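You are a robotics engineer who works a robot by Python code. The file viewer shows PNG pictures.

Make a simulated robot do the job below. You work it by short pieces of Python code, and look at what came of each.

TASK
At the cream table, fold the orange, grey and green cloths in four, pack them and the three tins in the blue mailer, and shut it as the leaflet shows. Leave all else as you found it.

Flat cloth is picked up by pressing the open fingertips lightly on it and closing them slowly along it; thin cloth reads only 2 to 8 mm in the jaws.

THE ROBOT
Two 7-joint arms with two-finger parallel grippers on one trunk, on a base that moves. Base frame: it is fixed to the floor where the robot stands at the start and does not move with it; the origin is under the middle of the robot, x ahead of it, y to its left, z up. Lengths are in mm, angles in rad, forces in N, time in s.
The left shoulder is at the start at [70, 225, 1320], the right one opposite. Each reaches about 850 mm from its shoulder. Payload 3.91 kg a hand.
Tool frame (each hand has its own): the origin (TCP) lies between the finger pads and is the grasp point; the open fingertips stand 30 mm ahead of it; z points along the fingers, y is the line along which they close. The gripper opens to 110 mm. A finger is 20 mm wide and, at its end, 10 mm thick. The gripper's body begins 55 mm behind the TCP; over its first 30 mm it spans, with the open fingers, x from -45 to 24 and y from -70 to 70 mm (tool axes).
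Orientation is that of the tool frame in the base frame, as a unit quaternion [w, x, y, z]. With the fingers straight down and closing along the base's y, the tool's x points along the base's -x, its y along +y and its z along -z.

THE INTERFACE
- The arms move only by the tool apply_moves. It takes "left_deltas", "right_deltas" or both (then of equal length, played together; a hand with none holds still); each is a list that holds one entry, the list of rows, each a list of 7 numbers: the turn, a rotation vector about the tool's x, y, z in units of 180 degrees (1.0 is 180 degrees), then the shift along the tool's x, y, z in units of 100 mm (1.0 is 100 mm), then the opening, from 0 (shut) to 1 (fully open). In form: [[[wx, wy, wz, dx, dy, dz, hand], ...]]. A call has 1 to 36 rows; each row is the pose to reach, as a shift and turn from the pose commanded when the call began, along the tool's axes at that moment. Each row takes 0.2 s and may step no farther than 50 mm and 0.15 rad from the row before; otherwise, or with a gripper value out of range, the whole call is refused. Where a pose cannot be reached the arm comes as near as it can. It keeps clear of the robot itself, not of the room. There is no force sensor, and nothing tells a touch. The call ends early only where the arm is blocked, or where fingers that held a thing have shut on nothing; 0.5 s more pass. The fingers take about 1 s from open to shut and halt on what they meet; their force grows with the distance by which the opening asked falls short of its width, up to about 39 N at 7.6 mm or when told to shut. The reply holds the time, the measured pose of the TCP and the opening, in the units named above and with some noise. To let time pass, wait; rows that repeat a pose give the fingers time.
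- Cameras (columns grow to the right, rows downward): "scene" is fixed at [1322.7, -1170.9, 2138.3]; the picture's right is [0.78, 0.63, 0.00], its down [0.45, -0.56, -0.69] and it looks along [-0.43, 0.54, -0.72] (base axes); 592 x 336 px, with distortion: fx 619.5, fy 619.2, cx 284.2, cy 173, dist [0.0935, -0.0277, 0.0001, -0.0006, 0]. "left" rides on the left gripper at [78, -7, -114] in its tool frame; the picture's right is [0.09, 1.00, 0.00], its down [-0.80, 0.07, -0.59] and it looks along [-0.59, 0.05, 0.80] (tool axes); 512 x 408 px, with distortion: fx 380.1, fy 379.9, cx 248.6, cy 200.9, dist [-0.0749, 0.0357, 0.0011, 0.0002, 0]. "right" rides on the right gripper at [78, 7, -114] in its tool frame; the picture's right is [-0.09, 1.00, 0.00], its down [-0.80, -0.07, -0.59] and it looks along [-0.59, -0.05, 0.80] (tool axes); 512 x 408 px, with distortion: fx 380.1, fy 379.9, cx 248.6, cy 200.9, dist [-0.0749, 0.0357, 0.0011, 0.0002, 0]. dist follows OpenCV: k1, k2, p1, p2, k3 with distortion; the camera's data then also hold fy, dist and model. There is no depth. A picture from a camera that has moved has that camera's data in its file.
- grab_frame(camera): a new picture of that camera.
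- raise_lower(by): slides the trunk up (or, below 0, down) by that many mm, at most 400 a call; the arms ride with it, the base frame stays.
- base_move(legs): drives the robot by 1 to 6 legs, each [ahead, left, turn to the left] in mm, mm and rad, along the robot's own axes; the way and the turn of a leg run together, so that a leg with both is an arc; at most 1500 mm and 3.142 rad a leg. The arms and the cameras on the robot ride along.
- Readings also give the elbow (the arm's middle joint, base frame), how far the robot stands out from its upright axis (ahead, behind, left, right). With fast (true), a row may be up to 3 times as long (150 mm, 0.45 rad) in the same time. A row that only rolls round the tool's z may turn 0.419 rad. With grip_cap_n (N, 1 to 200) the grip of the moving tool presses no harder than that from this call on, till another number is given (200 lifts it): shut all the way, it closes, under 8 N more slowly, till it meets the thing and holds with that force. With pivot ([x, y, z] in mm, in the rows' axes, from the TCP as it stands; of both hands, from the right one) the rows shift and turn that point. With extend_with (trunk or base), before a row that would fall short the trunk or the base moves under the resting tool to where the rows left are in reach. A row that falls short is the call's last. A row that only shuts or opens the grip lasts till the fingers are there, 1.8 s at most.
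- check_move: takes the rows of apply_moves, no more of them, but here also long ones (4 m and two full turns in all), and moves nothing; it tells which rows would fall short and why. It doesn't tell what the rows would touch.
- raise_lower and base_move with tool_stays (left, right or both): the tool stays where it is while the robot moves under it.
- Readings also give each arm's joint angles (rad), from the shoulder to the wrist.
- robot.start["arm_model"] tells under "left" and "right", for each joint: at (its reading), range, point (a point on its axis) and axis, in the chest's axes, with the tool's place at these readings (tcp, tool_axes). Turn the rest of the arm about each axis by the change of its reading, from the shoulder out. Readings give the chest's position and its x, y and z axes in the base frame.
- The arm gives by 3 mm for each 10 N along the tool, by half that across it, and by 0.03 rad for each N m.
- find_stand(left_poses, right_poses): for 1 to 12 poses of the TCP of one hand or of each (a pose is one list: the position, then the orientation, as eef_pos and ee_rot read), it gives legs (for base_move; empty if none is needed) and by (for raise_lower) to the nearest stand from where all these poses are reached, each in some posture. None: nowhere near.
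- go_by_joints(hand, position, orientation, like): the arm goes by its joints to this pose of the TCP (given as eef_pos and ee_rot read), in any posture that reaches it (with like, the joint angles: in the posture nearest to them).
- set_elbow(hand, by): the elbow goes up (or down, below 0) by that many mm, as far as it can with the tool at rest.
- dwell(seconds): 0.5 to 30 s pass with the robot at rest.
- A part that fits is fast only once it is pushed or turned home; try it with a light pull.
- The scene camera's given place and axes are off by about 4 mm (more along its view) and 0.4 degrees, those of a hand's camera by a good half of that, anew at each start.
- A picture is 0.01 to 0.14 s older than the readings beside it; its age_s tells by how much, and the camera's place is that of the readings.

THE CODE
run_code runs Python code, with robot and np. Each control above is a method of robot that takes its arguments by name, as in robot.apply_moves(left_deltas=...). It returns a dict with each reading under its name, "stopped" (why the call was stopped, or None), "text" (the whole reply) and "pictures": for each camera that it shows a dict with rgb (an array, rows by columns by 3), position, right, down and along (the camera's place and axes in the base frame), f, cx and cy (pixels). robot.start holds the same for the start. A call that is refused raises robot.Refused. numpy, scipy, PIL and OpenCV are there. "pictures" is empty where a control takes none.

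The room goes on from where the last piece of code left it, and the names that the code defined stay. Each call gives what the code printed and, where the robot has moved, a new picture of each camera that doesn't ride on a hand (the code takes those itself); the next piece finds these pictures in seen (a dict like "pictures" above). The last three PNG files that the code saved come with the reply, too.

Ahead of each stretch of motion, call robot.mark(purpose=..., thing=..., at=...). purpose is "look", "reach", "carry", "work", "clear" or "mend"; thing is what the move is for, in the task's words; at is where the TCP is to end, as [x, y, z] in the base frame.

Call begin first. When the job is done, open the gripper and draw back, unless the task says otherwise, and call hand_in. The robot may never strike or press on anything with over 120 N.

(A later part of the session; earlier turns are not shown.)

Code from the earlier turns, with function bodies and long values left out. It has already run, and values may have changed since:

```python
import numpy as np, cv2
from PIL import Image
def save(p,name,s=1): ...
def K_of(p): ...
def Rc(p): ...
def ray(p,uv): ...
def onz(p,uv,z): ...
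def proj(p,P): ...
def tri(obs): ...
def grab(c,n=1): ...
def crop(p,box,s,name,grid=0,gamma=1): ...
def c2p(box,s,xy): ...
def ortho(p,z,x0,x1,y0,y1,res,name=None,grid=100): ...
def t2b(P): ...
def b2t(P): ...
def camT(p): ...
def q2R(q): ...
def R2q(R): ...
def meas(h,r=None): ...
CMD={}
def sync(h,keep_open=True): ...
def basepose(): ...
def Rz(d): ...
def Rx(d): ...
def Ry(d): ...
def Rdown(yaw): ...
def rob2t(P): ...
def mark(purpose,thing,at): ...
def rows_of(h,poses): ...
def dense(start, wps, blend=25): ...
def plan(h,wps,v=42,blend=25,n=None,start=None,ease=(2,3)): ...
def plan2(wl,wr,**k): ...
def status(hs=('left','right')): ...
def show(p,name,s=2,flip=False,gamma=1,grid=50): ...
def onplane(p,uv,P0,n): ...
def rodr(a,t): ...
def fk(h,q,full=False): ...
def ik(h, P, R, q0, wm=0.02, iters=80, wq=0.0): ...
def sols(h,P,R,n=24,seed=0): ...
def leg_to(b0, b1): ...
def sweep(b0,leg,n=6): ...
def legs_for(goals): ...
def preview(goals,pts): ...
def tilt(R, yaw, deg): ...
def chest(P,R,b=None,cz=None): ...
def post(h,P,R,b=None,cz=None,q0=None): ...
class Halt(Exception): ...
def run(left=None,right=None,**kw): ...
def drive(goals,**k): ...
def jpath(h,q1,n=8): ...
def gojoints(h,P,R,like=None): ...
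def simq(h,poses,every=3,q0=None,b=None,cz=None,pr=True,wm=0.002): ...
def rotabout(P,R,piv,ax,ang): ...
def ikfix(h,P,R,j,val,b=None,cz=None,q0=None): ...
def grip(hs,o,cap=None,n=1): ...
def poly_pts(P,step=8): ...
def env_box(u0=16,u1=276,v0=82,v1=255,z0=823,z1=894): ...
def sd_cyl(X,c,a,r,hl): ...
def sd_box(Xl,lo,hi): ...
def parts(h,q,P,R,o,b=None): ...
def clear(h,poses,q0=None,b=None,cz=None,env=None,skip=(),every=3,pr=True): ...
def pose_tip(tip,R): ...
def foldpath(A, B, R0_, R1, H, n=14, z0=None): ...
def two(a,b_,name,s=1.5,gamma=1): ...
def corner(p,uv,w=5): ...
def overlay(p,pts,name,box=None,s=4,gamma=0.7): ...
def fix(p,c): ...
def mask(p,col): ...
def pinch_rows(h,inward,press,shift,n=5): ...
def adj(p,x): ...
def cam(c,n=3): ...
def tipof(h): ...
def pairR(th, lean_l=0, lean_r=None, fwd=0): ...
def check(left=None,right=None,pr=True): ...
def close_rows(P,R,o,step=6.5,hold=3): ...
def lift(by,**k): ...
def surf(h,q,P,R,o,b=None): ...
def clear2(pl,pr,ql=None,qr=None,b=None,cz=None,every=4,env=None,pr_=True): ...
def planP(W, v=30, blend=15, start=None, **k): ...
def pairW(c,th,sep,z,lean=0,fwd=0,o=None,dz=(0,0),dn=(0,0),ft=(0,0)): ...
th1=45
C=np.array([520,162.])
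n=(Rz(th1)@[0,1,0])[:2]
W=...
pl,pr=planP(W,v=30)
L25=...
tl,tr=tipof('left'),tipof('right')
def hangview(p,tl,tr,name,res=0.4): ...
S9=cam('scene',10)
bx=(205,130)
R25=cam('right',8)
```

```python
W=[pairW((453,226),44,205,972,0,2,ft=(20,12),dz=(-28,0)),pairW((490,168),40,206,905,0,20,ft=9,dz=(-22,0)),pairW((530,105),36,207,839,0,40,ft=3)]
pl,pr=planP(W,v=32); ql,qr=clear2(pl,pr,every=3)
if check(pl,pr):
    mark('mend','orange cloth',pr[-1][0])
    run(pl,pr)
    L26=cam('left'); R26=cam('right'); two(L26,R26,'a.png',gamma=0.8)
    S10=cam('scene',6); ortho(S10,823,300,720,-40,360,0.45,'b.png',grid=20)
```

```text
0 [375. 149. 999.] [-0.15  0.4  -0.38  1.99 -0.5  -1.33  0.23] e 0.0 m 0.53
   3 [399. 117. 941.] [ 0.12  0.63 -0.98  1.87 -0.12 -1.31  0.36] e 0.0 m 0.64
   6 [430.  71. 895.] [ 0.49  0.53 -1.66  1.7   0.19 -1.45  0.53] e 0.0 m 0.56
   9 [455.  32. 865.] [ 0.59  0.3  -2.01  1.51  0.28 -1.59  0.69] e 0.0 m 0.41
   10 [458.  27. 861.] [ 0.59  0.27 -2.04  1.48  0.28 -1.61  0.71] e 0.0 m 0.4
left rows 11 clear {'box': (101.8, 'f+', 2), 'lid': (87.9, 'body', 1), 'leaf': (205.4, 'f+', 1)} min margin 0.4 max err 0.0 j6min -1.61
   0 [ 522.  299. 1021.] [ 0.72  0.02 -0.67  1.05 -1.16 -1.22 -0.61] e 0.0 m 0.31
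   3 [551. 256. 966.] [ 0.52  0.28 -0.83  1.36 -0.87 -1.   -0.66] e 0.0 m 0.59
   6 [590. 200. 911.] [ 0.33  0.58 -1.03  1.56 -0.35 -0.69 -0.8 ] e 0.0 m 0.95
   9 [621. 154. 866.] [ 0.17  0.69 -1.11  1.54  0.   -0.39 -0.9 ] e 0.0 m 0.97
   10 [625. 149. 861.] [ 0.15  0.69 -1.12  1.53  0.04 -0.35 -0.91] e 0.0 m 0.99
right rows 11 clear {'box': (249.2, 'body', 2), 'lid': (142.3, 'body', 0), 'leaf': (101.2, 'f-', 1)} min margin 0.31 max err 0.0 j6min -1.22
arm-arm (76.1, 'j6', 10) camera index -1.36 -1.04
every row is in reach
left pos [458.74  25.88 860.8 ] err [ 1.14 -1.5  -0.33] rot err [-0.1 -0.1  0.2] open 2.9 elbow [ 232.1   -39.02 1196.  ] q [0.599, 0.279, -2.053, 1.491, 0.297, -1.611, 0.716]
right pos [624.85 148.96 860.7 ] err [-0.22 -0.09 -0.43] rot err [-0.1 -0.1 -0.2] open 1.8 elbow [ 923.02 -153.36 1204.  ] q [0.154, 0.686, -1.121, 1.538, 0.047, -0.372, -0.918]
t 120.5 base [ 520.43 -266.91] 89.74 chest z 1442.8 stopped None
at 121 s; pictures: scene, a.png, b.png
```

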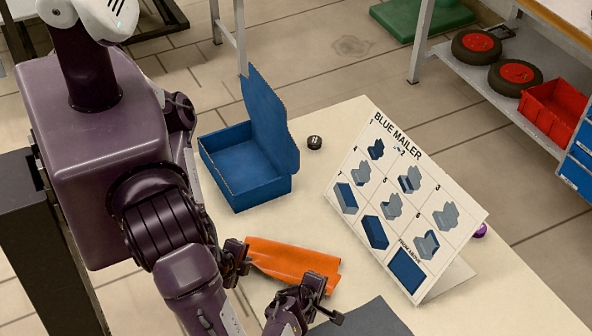

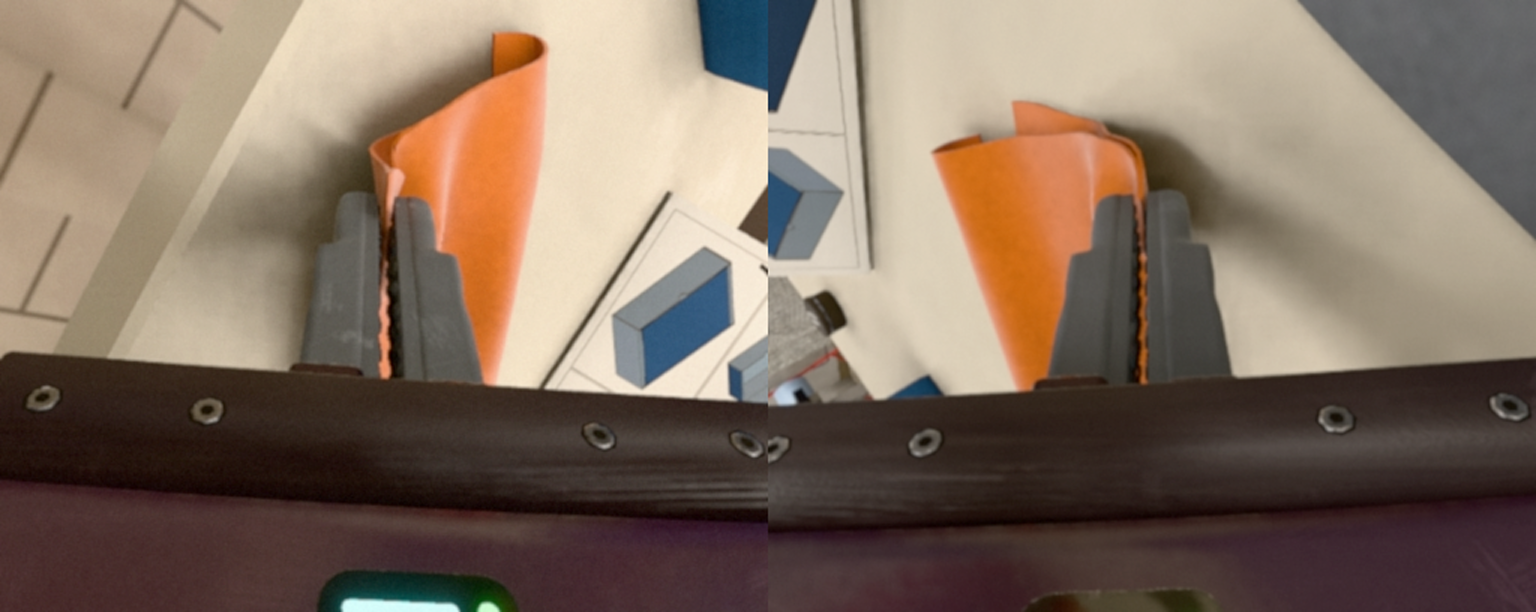

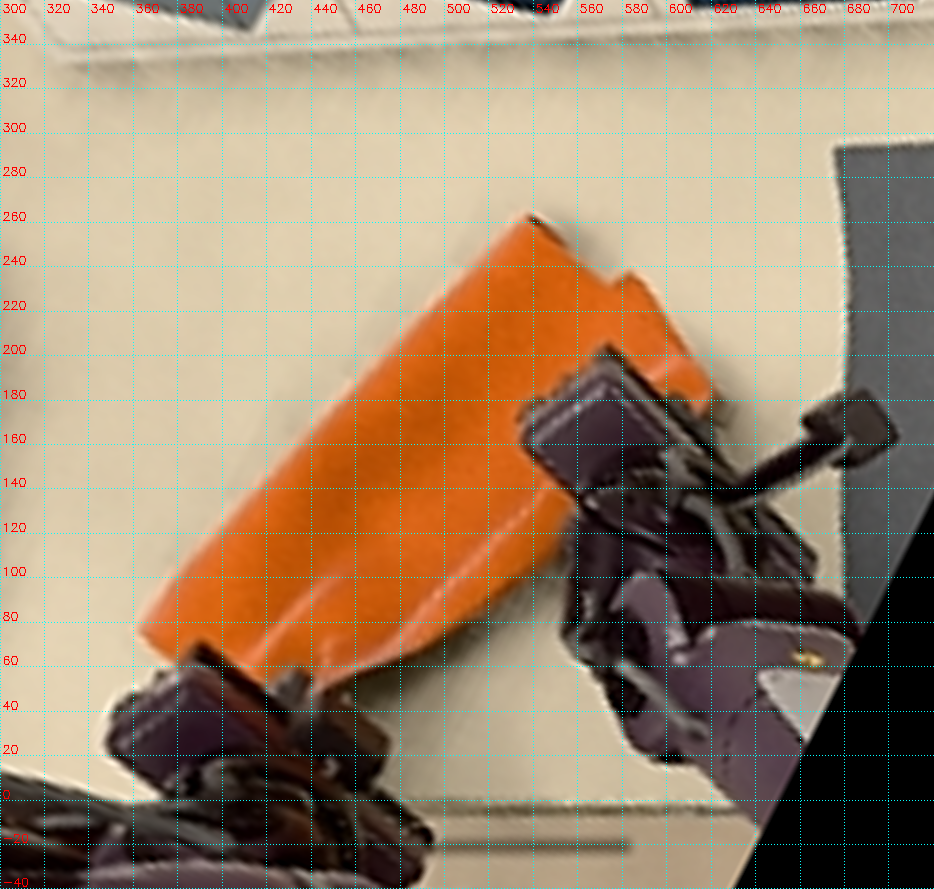

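```python
PR,RR0,_=CMD['right']
Rr=Rdown(222)
pr=[(PR+[0,0,1],RR0,12),(PR+[0,0,3]-RR0[:,2]*3,RR0,20)]
pr+=plan('right',[(PR+[0,0,8]-RR0[:,2]*32,RR0,30),(pose_tip([570,194,868],Rr),Rr,110)],start=list(pr[-1]),blend=15,v=36)
clear2([tuple(CMD['left'])],pr,every=4)
if check(right=pr):
    mark('mend','orange cloth',pr[-1][0])
    run(right=pr)
    R27=cam('right'); show(R27,'a.png',gamma=0.8)
    ortho(R27,824,480,680,100,300,0.25,'b.png',grid=20)
```

```text
0 [458.  27. 861.] [ 0.59  0.27 -2.04  1.48  0.29 -1.61  0.71] e 0.0 m 0.4
   4 [458.  27. 861.] [ 0.59  0.27 -2.04  1.48  0.27 -1.61  0.72] e 0.0 m 0.4
   8 [458.  27. 861.] [ 0.59  0.27 -2.03  1.48  0.25 -1.61  0.74] e 0.0 m 0.4
   10 [458.  27. 861.] [ 0.59  0.27 -2.03  1.48  0.25 -1.61  0.74] e 0.0 m 0.4
left rows 11 clear {'box': (160.5, 'f+', 10), 'lid': (220.6, 'elbow', 10), 'leaf': (278.0, 'f+', 0)} min margin 0.4 max err 0.0 j6min -1.61
   0 [625. 149. 862.] [ 0.15  0.69 -1.12  1.53  0.04 -0.35 -0.91] e 0.0 m 0.98
   4 [621. 146. 894.] [ 0.22  0.73 -1.06  1.67 -0.24 -0.6  -0.78] e 0.0 m 0.84
   8 [579. 185. 897.] [ 0.5   0.28 -0.88  1.23 -1.08 -0.95 -0.48] e 0.0 m 0.39
   10 [570. 194. 898.] [ 0.58  0.16 -0.85  1.03 -1.2  -1.   -0.46] e 0.0 m 0.27
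right rows 11 clear {'box': (221.1, 'body', 10), 'lid': (169.2, 'body', 10), 'leaf': (99.1, 'f-', 10)} min margin 0.27 max err 0.0 j6min -1.0
arm-arm (75.6, 'j6', 1) camera index -1.36 -0.89
every row is in reach
right pos [569.8  194.25 897.3 ] err [-0.2   0.25 -0.7 ] rot err [-0.1  0.2 -0. ] open 110.0 elbow [ 778.2   -26.65 1198.  ] q [0.567, 0.152, -0.827, 1.042, -1.197, -1.026, -0.463]
t 123.6 base [ 520.43 -266.91] 89.74 chest z 1442.8 stopped None
at 124 s; pictures: scene, a.png, b.png
```

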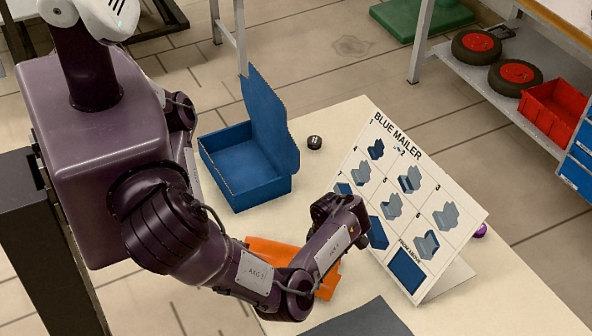

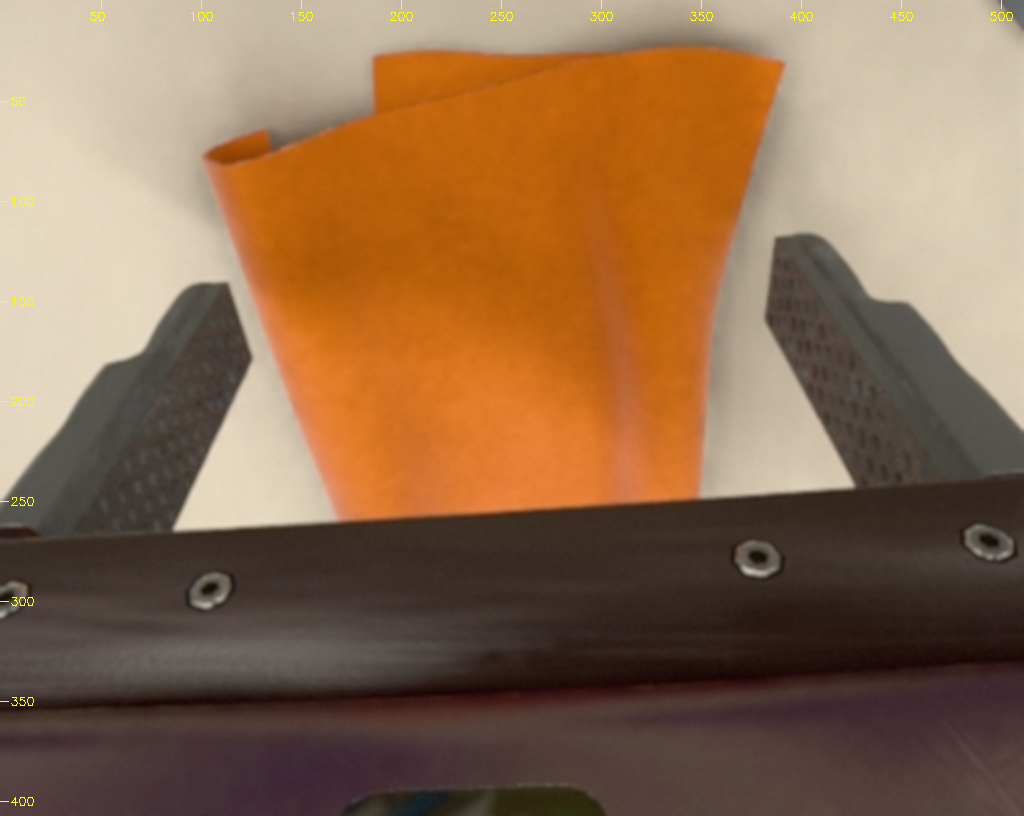

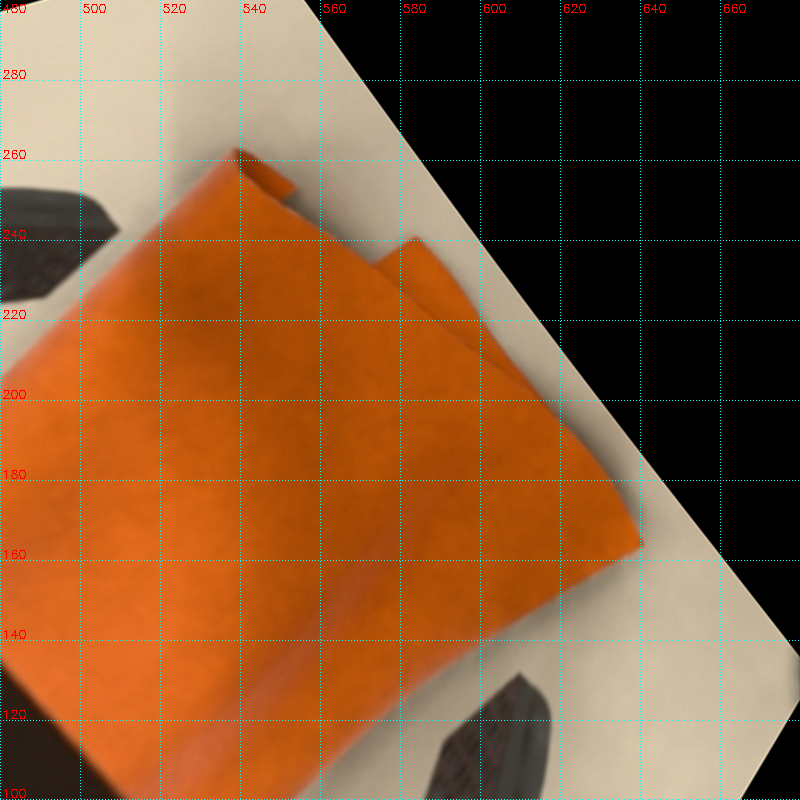

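```python
Rr=Rdown(223.5); Ar=np.array([532,231.5,819.3])
pr=plan('right',[(pose_tip(Ar+[0,0,24],Rr),Rr,38),(pose_tip(Ar,Rr),Rr,38)],v=22,blend=8)
clear2([tuple(CMD['left'])],pr,pr_=False)
if check(right=pr):
    mark('mend','orange cloth',pr[-1][0])
    run(right=pr)
    R28=cam('right')
    run(right=close_rows(pr[-1][0],Rr,38,step=8,hold=0))
    R29=cam('right'); two(R28,R29,'a.png',gamma=0.8)
```

```text
left rows 6 clear {'box': (160.5, 'f+', 5), 'lid': (220.7, 'elbow', 5), 'leaf': (278.0, 'f+', 0)} min margin 0.4 max err 0.0 j6min -1.61
right rows 6 clear {'box': (187.8, 'body', 5), 'lid': (140.5, 'body', 5), 'leaf': (77.1, 'f-', 5)} min margin 0.31 max err 0.0 j6min -1.01
arm-arm (106.7, 'body', 0) camera index -1.36 -0.88
every row is in reach
right pos [530.21 232.46 852.7 ] err [-1.79  0.96  3.4 ] rot err [-0.2 -0.4 -0.5] open 38.0 elbow [ 705.33    8.52 1230.  ] q [0.731, -0.089, -0.937, 0.51, -0.864, -0.86, -0.782]
t 125.1 base [ 520.43 -266.91] 89.74 chest z 1443.1 stopped None
right pos [528.71 234.09 853.9 ] err [-3.29  2.59  4.9 ] rot err [ 0.1 -0.2 -0. ] open 6.5 elbow [ 706.24    8.93 1230.  ] q [0.733, -0.087, -0.941, 0.517, -0.864, -0.857, -0.785]
t 132.4 base [ 520.43 -266.91] 89.74 chest z 1442.9 stopped None
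at 132 s; pictures: scene, a.png
```

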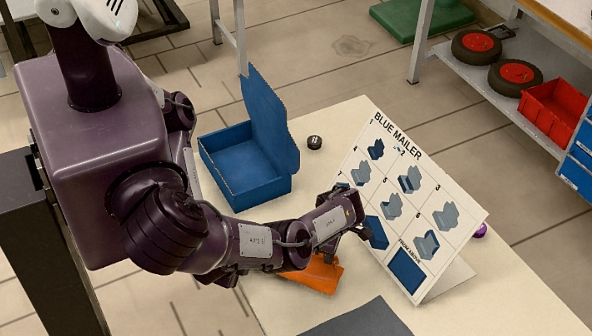

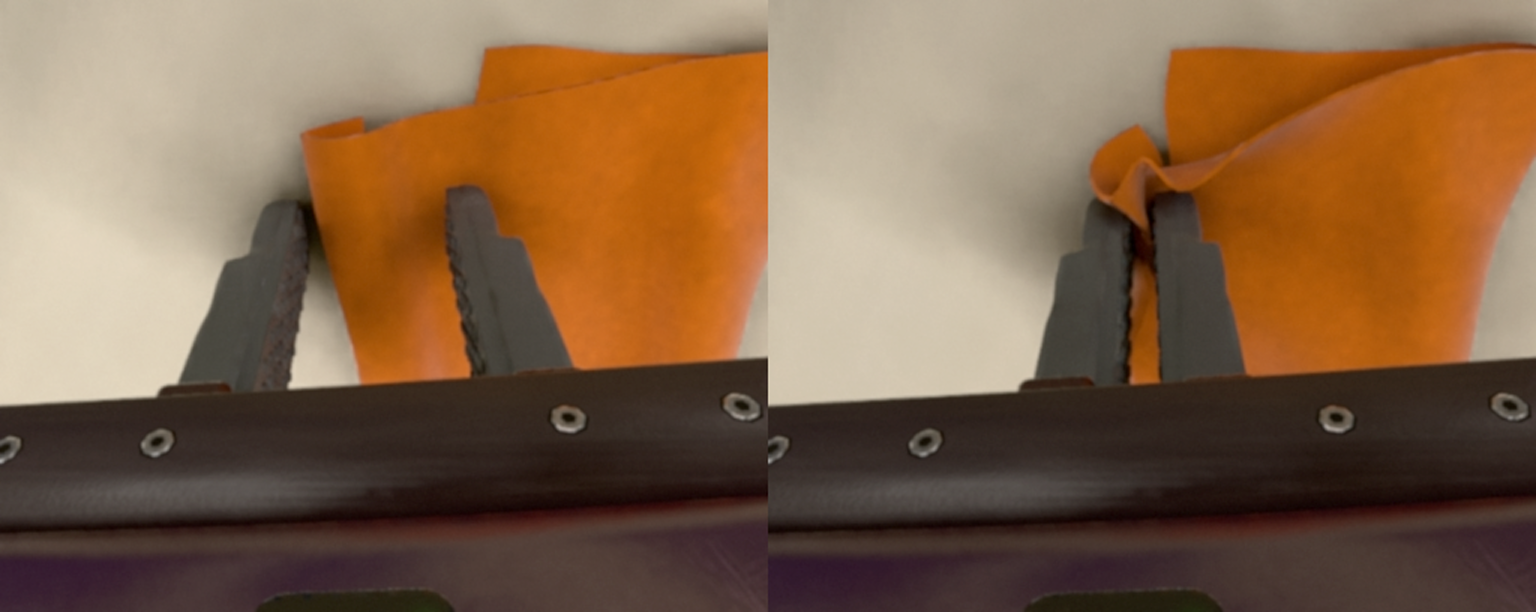

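```python
F0=np.array([602,163,822.]); nn=Rz(136)@[1,0,0]; ee=Rz(46)@[1,0,0]
Rr=Rdown(220)
def pk(x,h,s=0,R=None): 
    R=Rr if R is None else R
    return (pose_tip(F0+nn*x+ee*s+[0,0,h],R),R,0)
pr=plan('right',[pk(92,16),pk(45,55),pk(-8,72,2),pk(-38,68,3)],v=22,blend=12)
clear2([tuple(CMD['left'])],pr,pr_=False)
if check(right=pr):
    mark('mend','orange cloth',pr[-1][0])
    run(right=pr)
    R30=cam('right'); L30=cam('left'); two(L30,R30,'a.png',gamma=0.8)
    ortho(R30,823,500,720,60,300,0.3,'b.png',grid=20)
```

```text
left rows 10 clear {'box': (160.5, 'f+', 9), 'lid': (220.6, 'elbow', 9), 'leaf': (278.0, 'f+', 0)} min margin 0.4 max err 0.0 j6min -1.61
right rows 10 clear {'box': (190.2, 'body', 0), 'lid': (142.3, 'body', 0), 'leaf': (92.8, 'body', 0)} min margin 0.04 max err 0.0 j6min -1.07
arm-arm (104.8, 'body', 3) camera index -1.36 -1.03
every row is in reach
right pos [630.77 138.25 919.6 ] err [-0.65 -0.51 -0.4 ] rot err [-0.1 -0.1 -0.2] open 2.6 elbow [ 836.63  -76.01 1184.  ] q [0.391, 0.347, -0.723, 1.407, -1.438, -1.058, -0.22]
t 134.7 base [ 520.43 -266.91] 89.74 chest z 1442.8 stopped None
at 136 s; pictures: scene, a.png, b.png
```

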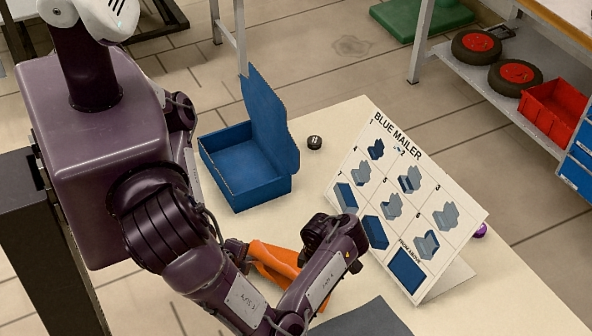

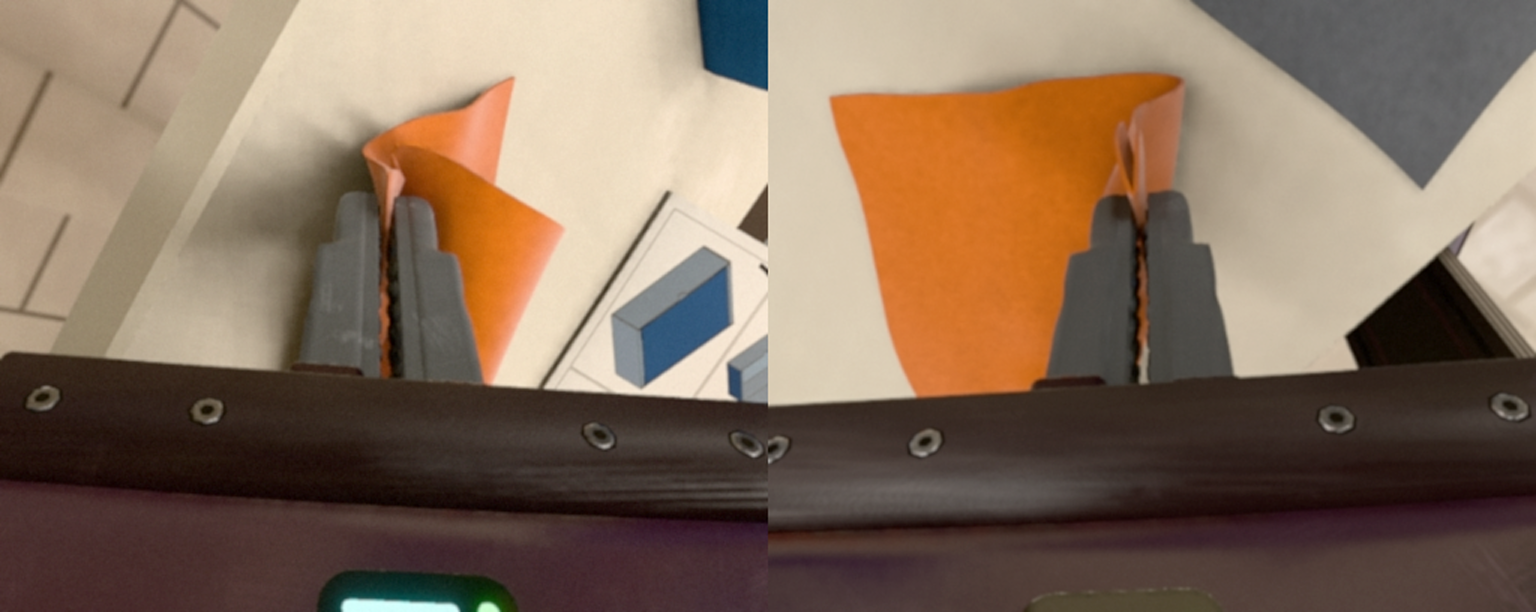

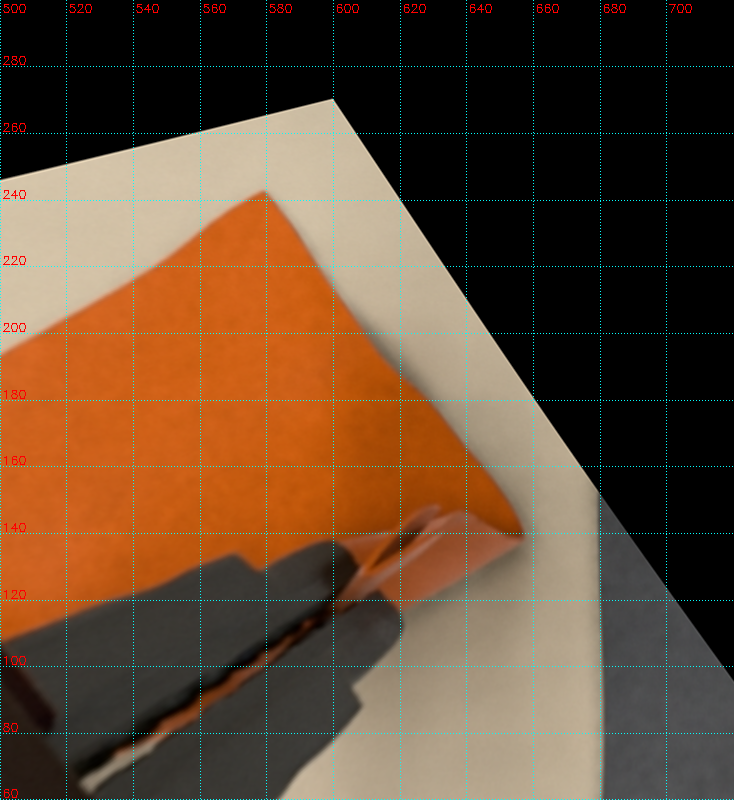

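```python
Rr=Rdown(217)
def tp(x,y,z,R,o=None): return (pose_tip([x,y,z],R),R,o)
pr=plan('right',[tp(615,155,872,Rr),tp(592,184,838,Rr),tp(595,180,826.5,Rr)],v=16,blend=8)
clear2([tuple(CMD['left'])],pr,pr_=False)
if check(right=pr):
    mark('mend','orange cloth',pr[-1][0])
    run(right=pr)
    R31=cam('right'); L31=cam('left'); two(L31,R31,'a.png',gamma=0.8)
```

```text
left rows 8 clear {'box': (160.5, 'f+', 7), 'lid': (220.6, 'elbow', 6), 'leaf': (278.0, 'f+', 0)} min margin 0.4 max err 0.0 j6min -1.61
right rows 8 clear {'box': (251.6, 'body', 6), 'lid': (210.5, 'body', 5), 'leaf': (137.3, 'body', 7)} min margin 0.07 max err 0.0 j6min -1.04
arm-arm (113.8, 'body', 0) camera index -1.36 -1.0
every row is in reach
right pos [593.03 181.13 860.1 ] err [-1.97  1.13  3.6 ] rot err [ 0.1 -0.2 -0.2] open 2.6 elbow [ 794.62  -41.19 1192.  ] q [0.517, 0.208, -0.876, 1.03, -1.042, -0.969, -0.496]
t 138.0 base [ 520.43 -266.91] 89.74 chest z 1443.1 stopped None
at 138 s; pictures: scene, a.png
```

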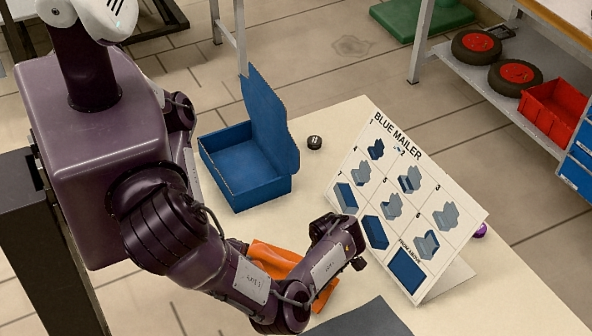

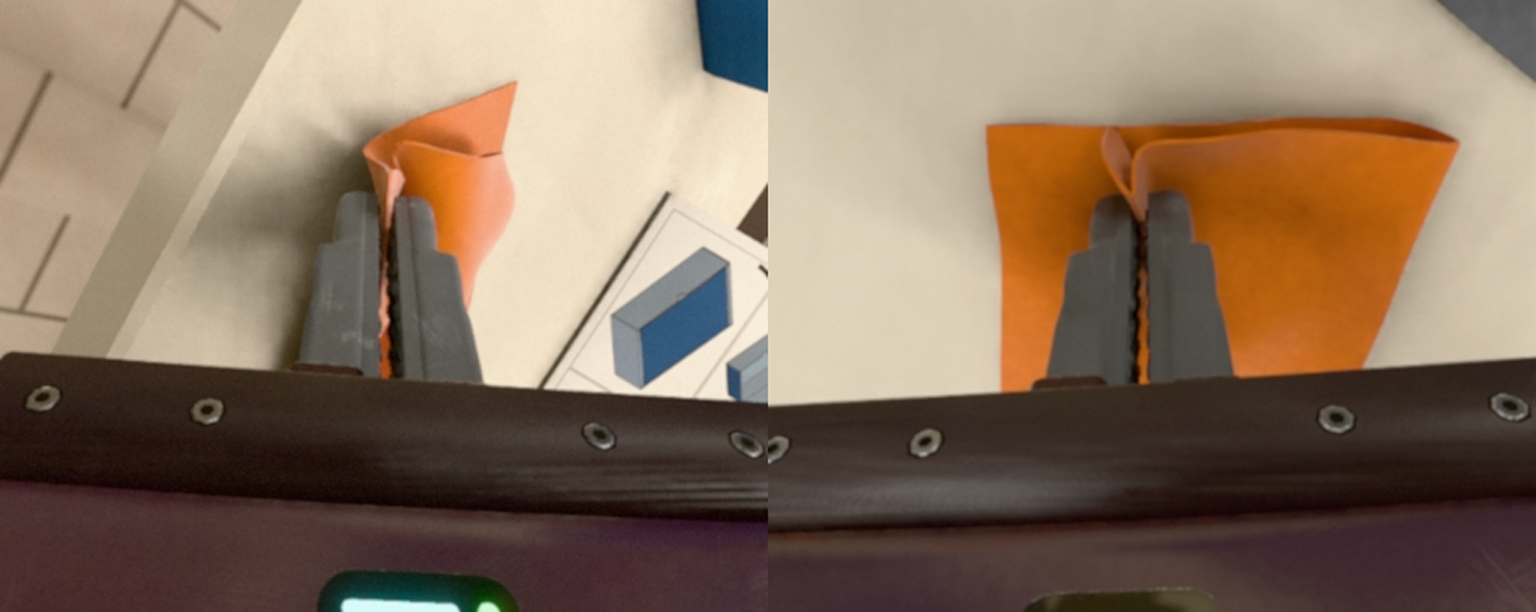

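```python
P,R,o=CMD['right']
pr=[(P+[0,0,4],R,14),(P+[0,0,6],R,30),(P+[0,0,10],R,46)]
pr+=plan('right',[(P+[0,0,45],R,50),(P+[16,-24,52],R,60)],start=list(pr[-1]),v=25,blend=10)
mark('clear','orange cloth',pr[-1][0])
run(right=pr)
R32=cam('right'); L32=cam('left'); two(L32,R32,'a.png',gamma=0.8)
S11=cam('scene',6); 
a=ortho(R32,824,480,700,60,290,0.3,None,grid=20); b_=ortho(S11,824,330,690,0,300,0.4,None,grid=20)
Image.fromarray(np.hstack([a[:750],b_[:750]])).save('b.png')
```

```text
right pos [610.58 155.81 907.7 ] err [-0.42 -0.19 -0.8 ] rot err [-0.1  0.1 -0.1] open 60.6 elbow [ 815.97  -66.67 1182.  ] q [0.421, 0.276, -0.724, 1.293, -1.339, -1.084, -0.279]
t 140.6 base [ 520.43 -266.91] 89.74 chest z 1442.6 stopped None
at 141 s; pictures: scene, a.png, b.png
```

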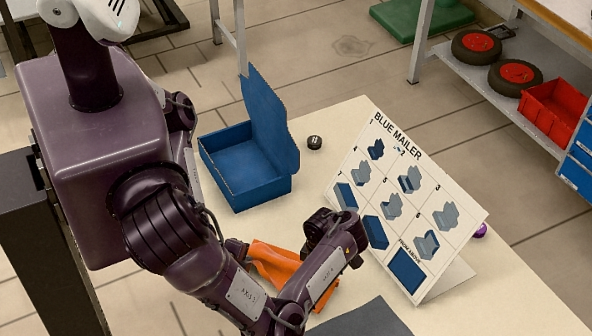

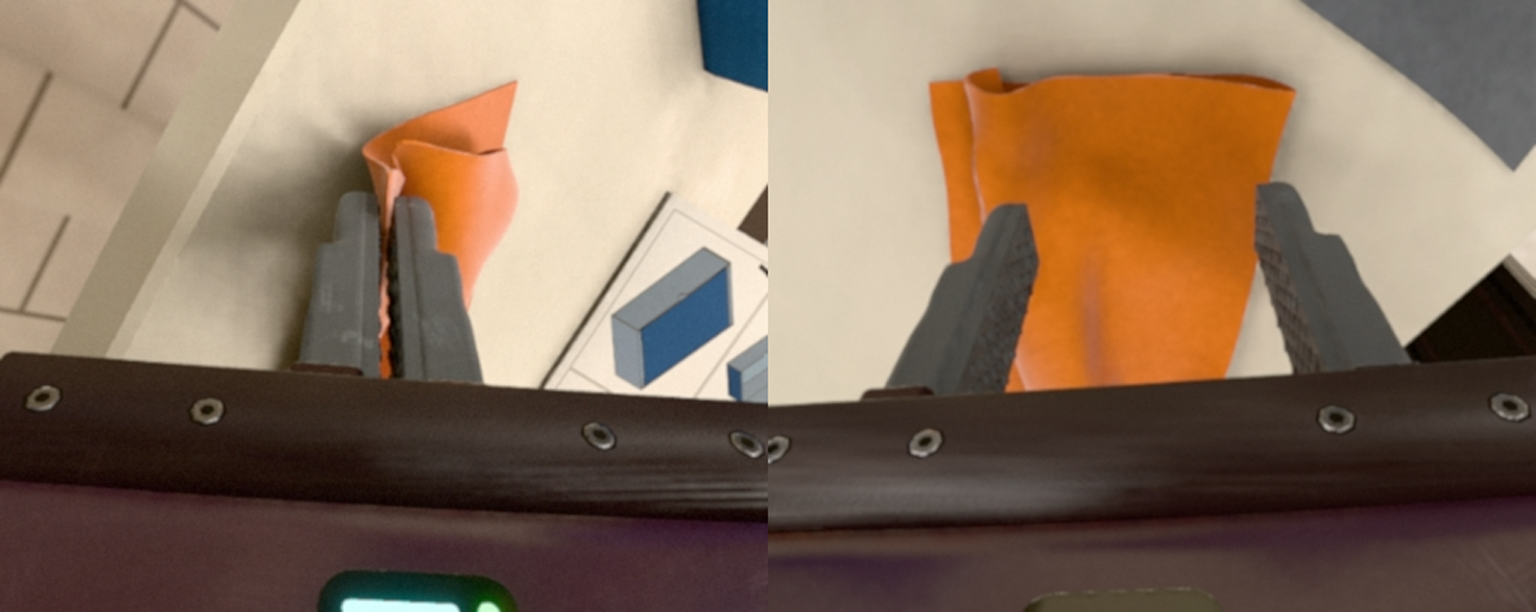

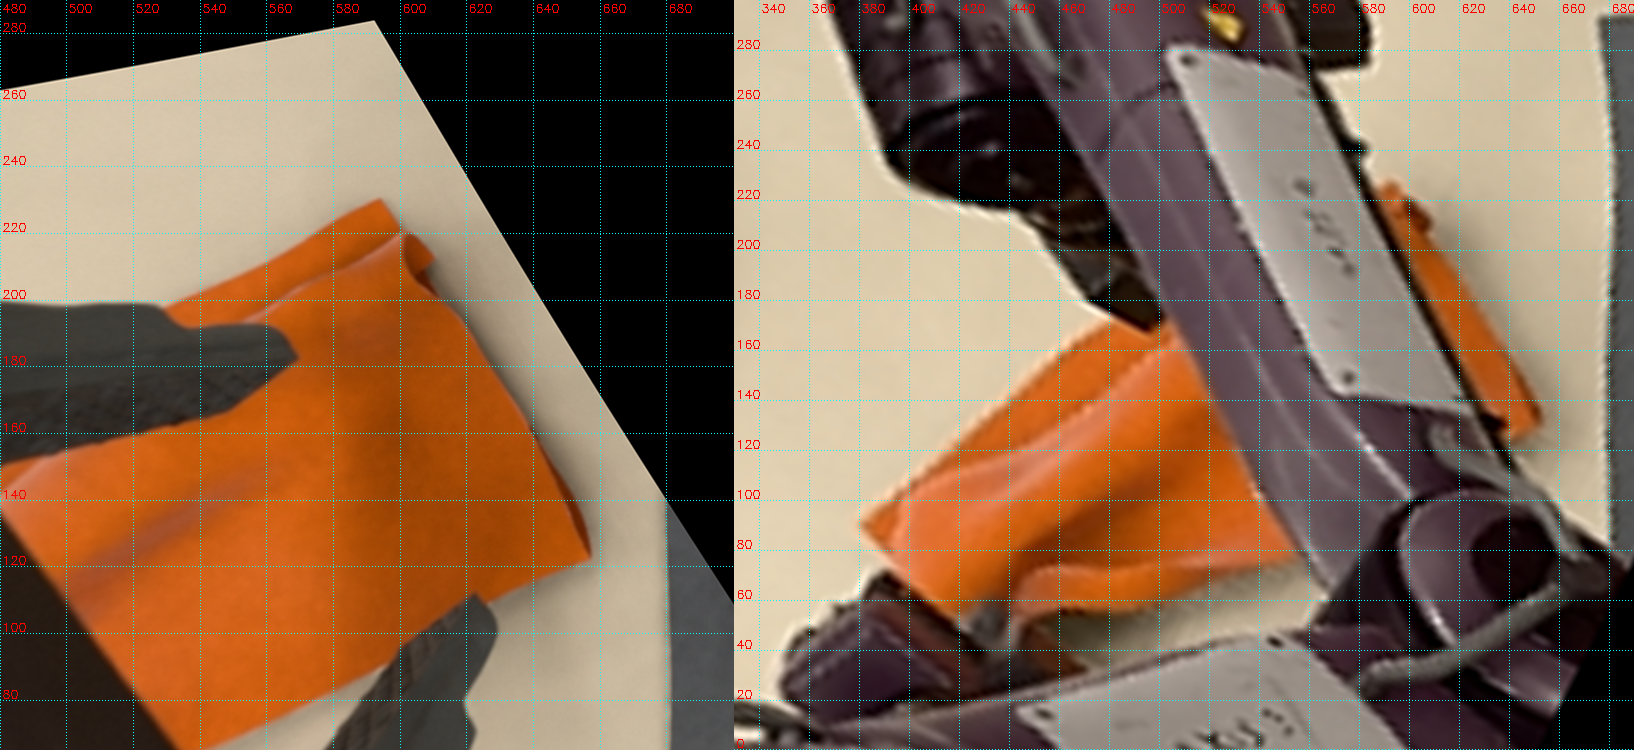

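```python
Rr=tilt(Rdown(207),117,2.5); Ar=np.array([626,128.6,819.0])
pr=plan('right',[(pose_tip(Ar+[0,0,22],Rr),Rr,46),(pose_tip(Ar,Rr),Rr,46)],v=22,blend=8)
clear2([tuple(CMD['left'])],pr,pr_=False)
def close2(P,R,o,steps=(0.66,0.33,0)): return [(P,R,o*s) for s in steps]
if check(right=pr):
    mark('mend','orange cloth',pr[-1][0])
    run(right=pr)
    R33=cam('right')
    run(right=close2(pr[-1][0],Rr,46,(0.8,0.6,0.4,0)))
    R34=cam('right'); two(R33,R34,'a.png',gamma=0.8)
```

```text
left rows 6 clear {'box': (160.5, 'f+', 5), 'lid': (220.6, 'elbow', 5), 'leaf': (278.0, 'f+', 0)} min margin 0.4 max err 0.0 j6min -1.61
right rows 6 clear {'box': (278.2, 'body', 0), 'lid': (238.8, 'body', 0), 'leaf': (159.2, 'f-', 0)} min margin 0.17 max err 0.0 j6min -1.07
arm-arm (95.2, 'body', 3) camera index -1.36 -1.02
every row is in reach
right pos [625.73 127.53 851.9 ] err [-0.87  0.1   2.93] rot err [-0.1 -0.1 -0.1] open 45.5 elbow [ 843.75  -99.13 1176.  ] q [0.312, 0.377, -0.833, 1.319, -0.965, -0.995, -0.356]
t 142.4 base [ 520.43 -266.91] 89.74 chest z 1442.8 stopped None
right pos [626.02 129.09 853.7 ] err [-0.58  1.65  4.73] rot err [ 0.6 -0.3 -0.2] open 7.8 elbow [ 845.07  -99.63 1177.  ] q [0.312, 0.38, -0.836, 1.33, -0.956, -0.998, -0.356]
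t 149.1 base [ 520.43 -266.91] 89.74 chest z 1442.8 stopped None
at 149 s; pictures: scene, a.png
```

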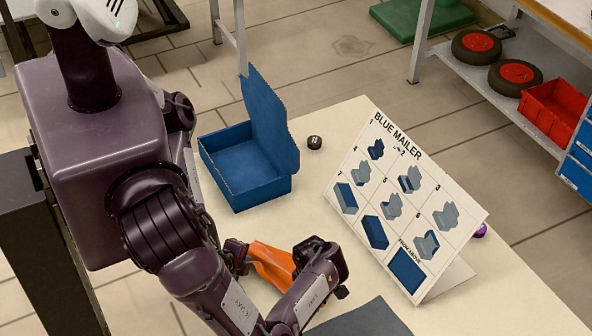

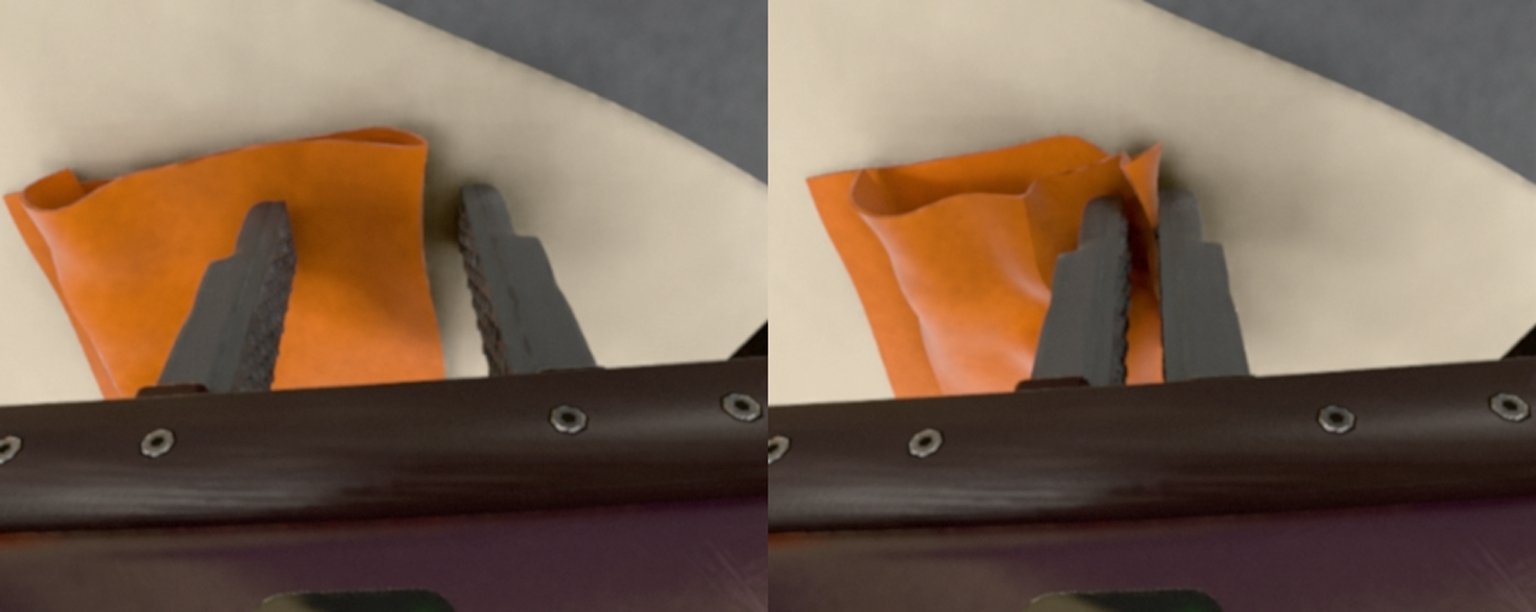

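```python
print(tipof('left'),tipof('right'),np.linalg.norm(tipof('left')-tipof('right')))
W=[pairW((528,95),24,200,870,0,16,ft=2,dz=(4,-4)),pairW((505,75),16,202,975,0,4,ft=14)]
pl,pr=planP(W,v=26); ql,qr=clear2(pl,pr,every=3)
# preview: lay, then second fold
th1=15; n=(Rz(th1)@[0,1,0])[:2]; c0=np.array([505,75.])
W2=[pairW(c0+n*35,th1,202,925,0,0,ft=8),pairW(c0+n*85,th1,202,875,0,-5),pairW(c0+n*130,th1,202,836,0,-15)]
p2,r2=planP(W2,start=(pl[-1],pr[-1])); q2l,q2r=clear2(p2,r2,ql,qr,every=4)
C=c0+n*90; th2=th1-90
W3=[pairW(c0+n*130,th1,202,880,0,-5,30),pairW(C,(th1+th2)/2,180,885,5,0,46,ft=5),pairW(C,th2,90,860,10,0,60),pairW(C,th2,90,822,10,0,60),pairW(C,th2*0.6,90,965,10,0,0,ft=14),pairW(C+[0,-60],0,90,975,10,14,0)]
p3,r3=planP(W3,start=(p2[-1],r2[-1])); clear2(p3,r3,q2l,q2r,every=5)
```

```text
[446.27  44.16 839.  ] [626.  128.6 819. ] 199.5831762116188
   0 [456.  29. 864.] [ 0.59  0.3  -2.01  1.51  0.28 -1.59  0.68] e 0.0 m 0.42
   3 [448.  37. 883.] [ 0.48  0.5  -1.73  1.7   0.14 -1.44  0.47] e 0.0 m 0.57
   6 [439.  45. 907.] [ 0.14  0.59 -1.18  1.84 -0.16 -1.35  0.23] e 0.0 m 0.66
   9 [420.  41. 968.] [-0.06  0.65 -0.89  2.08 -0.32 -1.39  0.11] e 0.0 m 0.43
   12 [ 408.   38. 1004.] [-0.23  0.62 -0.67  2.21 -0.41 -1.42 -0.01] e 0.0 m 0.3
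left rows 13 clear {'box': (138.9, 'f+', 8), 'lid': (199.7, 'body', 9), 'leaf': (270.7, 'f+', 5)} min margin 0.3 max err 0.0 j6min -1.59
   0 [626. 127. 852.] [ 0.3   0.4  -0.84  1.34 -0.93 -0.97 -0.37] e 0.0 m 0.53
   3 [625. 127. 873.] [ 0.25  0.5  -0.88  1.52 -0.79 -0.95 -0.38] e 0.0 m 0.68
   6 [622. 125. 899.] [ 0.22  0.61 -0.93  1.68 -0.61 -0.95 -0.39] e 0.0 m 0.83
   9 [610. 105. 965.] [ 0.11  0.55 -0.75  1.9  -0.88 -1.2  -0.17] e 0.0 m 0.58
   12 [ 603.   94. 1004.] [-0.04  0.36 -0.52  2.   -1.11 -1.42 -0.13] e 0.0 m 0.35
right rows 13 clear {'box': (288.7, 'body', 0), 'lid': (262.9, 'body', 0), 'leaf': (184.9, 'body', 0)} min margin 0.35 max err 0.0 j6min -1.42
arm-arm (74.1, 'j6', 2) camera index -1.42 -1.41
   0 [407.  45. 995.] [-0.27  0.53 -0.58  2.16 -0.45 -1.42 -0.08] e 0.0 m 0.35
   4 [388. 122. 915.] [-0.1   0.   -0.13  1.62 -0.65 -1.55 -0.53] e 0.0 m 0.41
   8 [372. 182. 865.] [ 0.26 -0.05  0.01  1.03 -0.62 -1.54 -0.69] e 0.0 m 0.35
left rows 9 clear {'box': (56.9, 'body', 8), 'lid': (-6.4, 'j6', 8), 'leaf': (107.3, 'body', 8)} min margin 0.35 max err 0.0 j6min -1.57
   0 [601. 100. 995.] [-0.04  0.31 -0.49  1.94 -1.11 -1.43 -0.18] e 0.0 m 0.35
   4 [583. 174. 915.] [ 0.26  0.   -0.33  1.24 -1.06 -1.48 -0.46] e 0.0 m 0.4
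   8 [567. 234. 865.] [ 0.76 -0.19 -0.38  0.27 -0.56 -1.26 -0.94] e 0.0 m 0.21
right rows 9 clear {'box': (232.9, 'body', 8), 'lid': (166.3, 'j6', 8), 'leaf': (76.4, 'body', 8)} min margin 0.21 max err 0.0 j6min -1.48
arm-arm (70.7, 'j6', 7) camera index -1.42 -1.42
   0 [372. 181. 875.] [ 0.22 -0.05  0.    1.12 -0.63 -1.56 -0.67] e 0.0 m 0.35
   5 [385. 189. 912.] [ 0.13  0.01 -0.1   1.36 -0.77 -1.5  -0.77] e 0.0 m 0.41
   10 [404. 206. 914.] [ 0.21  0.06 -0.18  1.3  -0.93 -1.36 -1.03] e 0.0 m 0.46
   15 [446. 209. 898.] [ 0.4  -0.   -0.26  0.99 -1.05 -1.35 -1.33] e 0.0 m 0.4
   20 [465. 207. 875.] [ 0.47 -0.01 -0.39  0.84 -0.97 -1.24 -1.51] e 0.0 m 0.39
   25 [446. 188. 993.] [ 0.1  -0.13 -0.06  1.6  -1.12 -1.59 -1.16] e 0.0 m 0.27
   30 [ 437.  128. 1001.] [-0.2  -0.07 -0.12  1.92 -0.86 -1.49 -0.89] e 0.0 m 0.34
   34 [ 431.   95. 1004.] [-0.34  0.05 -0.2   2.06 -0.7  -1.41 -0.68] e 0.0 m 0.45
left rows 35 clear {'box': (61.3, 'body', 0), 'lid': (-8.3, 'cam', 11), 'leaf': (70.8, 'cam', 19)} min margin 0.27 max err 0.0 j6min -1.59
   0 [567. 233. 875.] [ 0.69 -0.14 -0.41  0.45 -0.74 -1.29 -0.76] e 0.0 m 0.26
   5 [566. 180. 912.] [ 0.23  0.   -0.36  1.26 -0.9  -1.41 -0.26] e 0.0 m 0.4
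   10 [559. 113. 914.] [-0.03  0.17 -0.55  1.63 -0.56 -1.32  0.1 ] e 0.0 m 0.57
   15 [518. 113. 898.] [ 0.02  0.13 -0.73  1.54 -0.21 -1.3   0.4 ] e 0.0 m 0.53
   20 [498. 114. 875.] [ 0.07  0.12 -0.85  1.43 -0.05 -1.21  0.55] e 0.0 m 0.52
   25 [517. 119. 992.] [ 0.05  0.32 -0.83  1.88 -0.27 -1.33  0.34] e 0.0 m 0.63
   30 [ 527.  103. 1000.] [-0.05  0.24 -0.62  1.92 -0.66 -1.36  0.01] e 0.0 m 0.59
   34 [ 532.   95. 1004.] [-0.1   0.16 -0.5   1.93 -0.86 -1.41 -0.2 ] e 0.0 m 0.56
right rows 35 clear {'box': (161.9, 'body', 19), 'lid': (164.5, 'body', 18), 'leaf': (85.3, 'body', 0)} min margin 0.26 max err 0.0 j6min -1.41
arm-arm (24.1, 'body', 29) camera index -1.37 -1.39
at 149 s; pictures: none, as the robot has not moved
```

```python
th1=15; n=(Rz(th1)@[0,1,0])[:2]; c0=np.array([535,48.])
W=[pairW((532,85),24,200,870,0,16,ft=2,dz=(4,-4)),pairW(c0,th1,201,972,0,4,ft=12)]
pl,pr=planP(W,v=26); ql,qr=clear2(pl,pr,every=12)
W2=[pairW(c0+n*15,th1,201,934,0,0,ft=9),pairW(c0+n*50,th1,201,907,0,0,ft=5),pairW(c0+n*90,th1,201,867,0,-8),pairW(c0+n*128,th1,201,837,0,-18)]
p2,r2=planP(W2,start=(pl[-1],pr[-1])); q2l,q2r=clear2(p2,r2,ql,qr,every=4)
if check(pl,pr):
    mark('mend','orange cloth',pr[-1][0])
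    run(pl,pr)
    L35=cam('left'); R35=cam('right'); two(L35,R35,'a.png',gamma=0.8)
    S12=cam('scene',6); hangview(S12,tipof('left'),tipof('right'),'b.png')
```

```text
0 [457.  28. 864.] [ 0.59  0.3  -2.01  1.51  0.28 -1.59  0.68] e 0.0 m 0.42
   12 [ 438.   14. 1001.] [-0.15  0.61 -0.84  2.2  -0.32 -1.49  0.  ] e 0.0 m 0.31
left rows 13 clear {'box': (153.7, 'f+', 6), 'lid': (216.7, 'body', 6), 'leaf': (277.6, 'f+', 1)} min margin 0.31 max err 0.0 j6min -1.59
   0 [627. 127. 852.] [ 0.3   0.4  -0.84  1.34 -0.93 -0.97 -0.37] e 0.0 m 0.53
   12 [ 633.   66. 1001.] [-0.14  0.39 -0.42  2.07 -1.29 -1.39 -0.01] e 0.0 m 0.17
right rows 13 clear {'box': (288.9, 'body', 0), 'lid': (263.5, 'body', 0), 'leaf': (185.5, 'body', 0)} min margin 0.17 max err 0.0 j6min -1.39
arm-arm (74.0, 'j6', 2) camera index -1.49 -1.39
   0 [437.  18. 991.] [-0.2   0.55 -0.77  2.16 -0.33 -1.48 -0.07] e 0.0 m 0.35
   4 [421.  83. 923.] [-0.21  0.09 -0.31  1.76 -0.5  -1.52 -0.48] e 0.0 m 0.49
   8 [404. 149. 870.] [ 0.15 -0.11 -0.02  1.17 -0.53 -1.61 -0.72] e 0.0 m 0.29
   9 [402. 155. 866.] [ 0.19 -0.11 -0.    1.1  -0.52 -1.61 -0.73] e 0.0 m 0.29
left rows 10 clear {'box': (64.3, 'cam', 9), 'lid': (25.9, 'j6', 9), 'leaf': (130.0, 'body', 9)} min margin 0.29 max err 0.0 j6min -1.61
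   0 [631.  70. 991.] [-0.14  0.33 -0.38  2.02 -1.28 -1.41 -0.07] e 0.0 m 0.18
   4 [615. 135. 923.] [ 0.1   0.07 -0.28  1.47 -1.21 -1.48 -0.36] e 0.0 m 0.26
   8 [598. 201. 870.] [ 0.58 -0.08 -0.33  0.6  -0.89 -1.41 -0.67] e 0.0 m 0.33
   9 [597. 207. 866.] [ 0.64 -0.1  -0.34  0.48 -0.81 -1.38 -0.74] e 0.0 m 0.3
right rows 10 clear {'box': (259.7, 'body', 9), 'lid': (197.5, 'j6', 9), 'leaf': (97.3, 'body', 9)} min margin 0.18 max err 0.0 j6min -1.51
arm-arm (68.8, 'j6', 9) camera index -1.48 -1.42
every row is in reach
left pos [ 438.63   12.33 1000.8 ] err [ 0.17 -1.46 -0.05] rot err [ 0.2 -0.1  0.2] open 2.9 elbow [ 131.67 -220.26 1194.  ] q [-0.15, 0.632, -0.855, 2.21, -0.297, -1.475, 0.005]
right pos [ 631.94   65.29 1000.2 ] err [-0.68 -0.52 -0.65] rot err [-0.2 -0.1 -0.1] open 3.1 elbow [ 847.12 -225.93 1162.  ] q [-0.159, 0.368, -0.414, 2.072, -1.218, -1.415, -0.086]
t 153.1 base [ 520.43 -266.91] 89.74 chest z 1443.5 stopped None
at 153 s; pictures: scene, a.png, b.png
```

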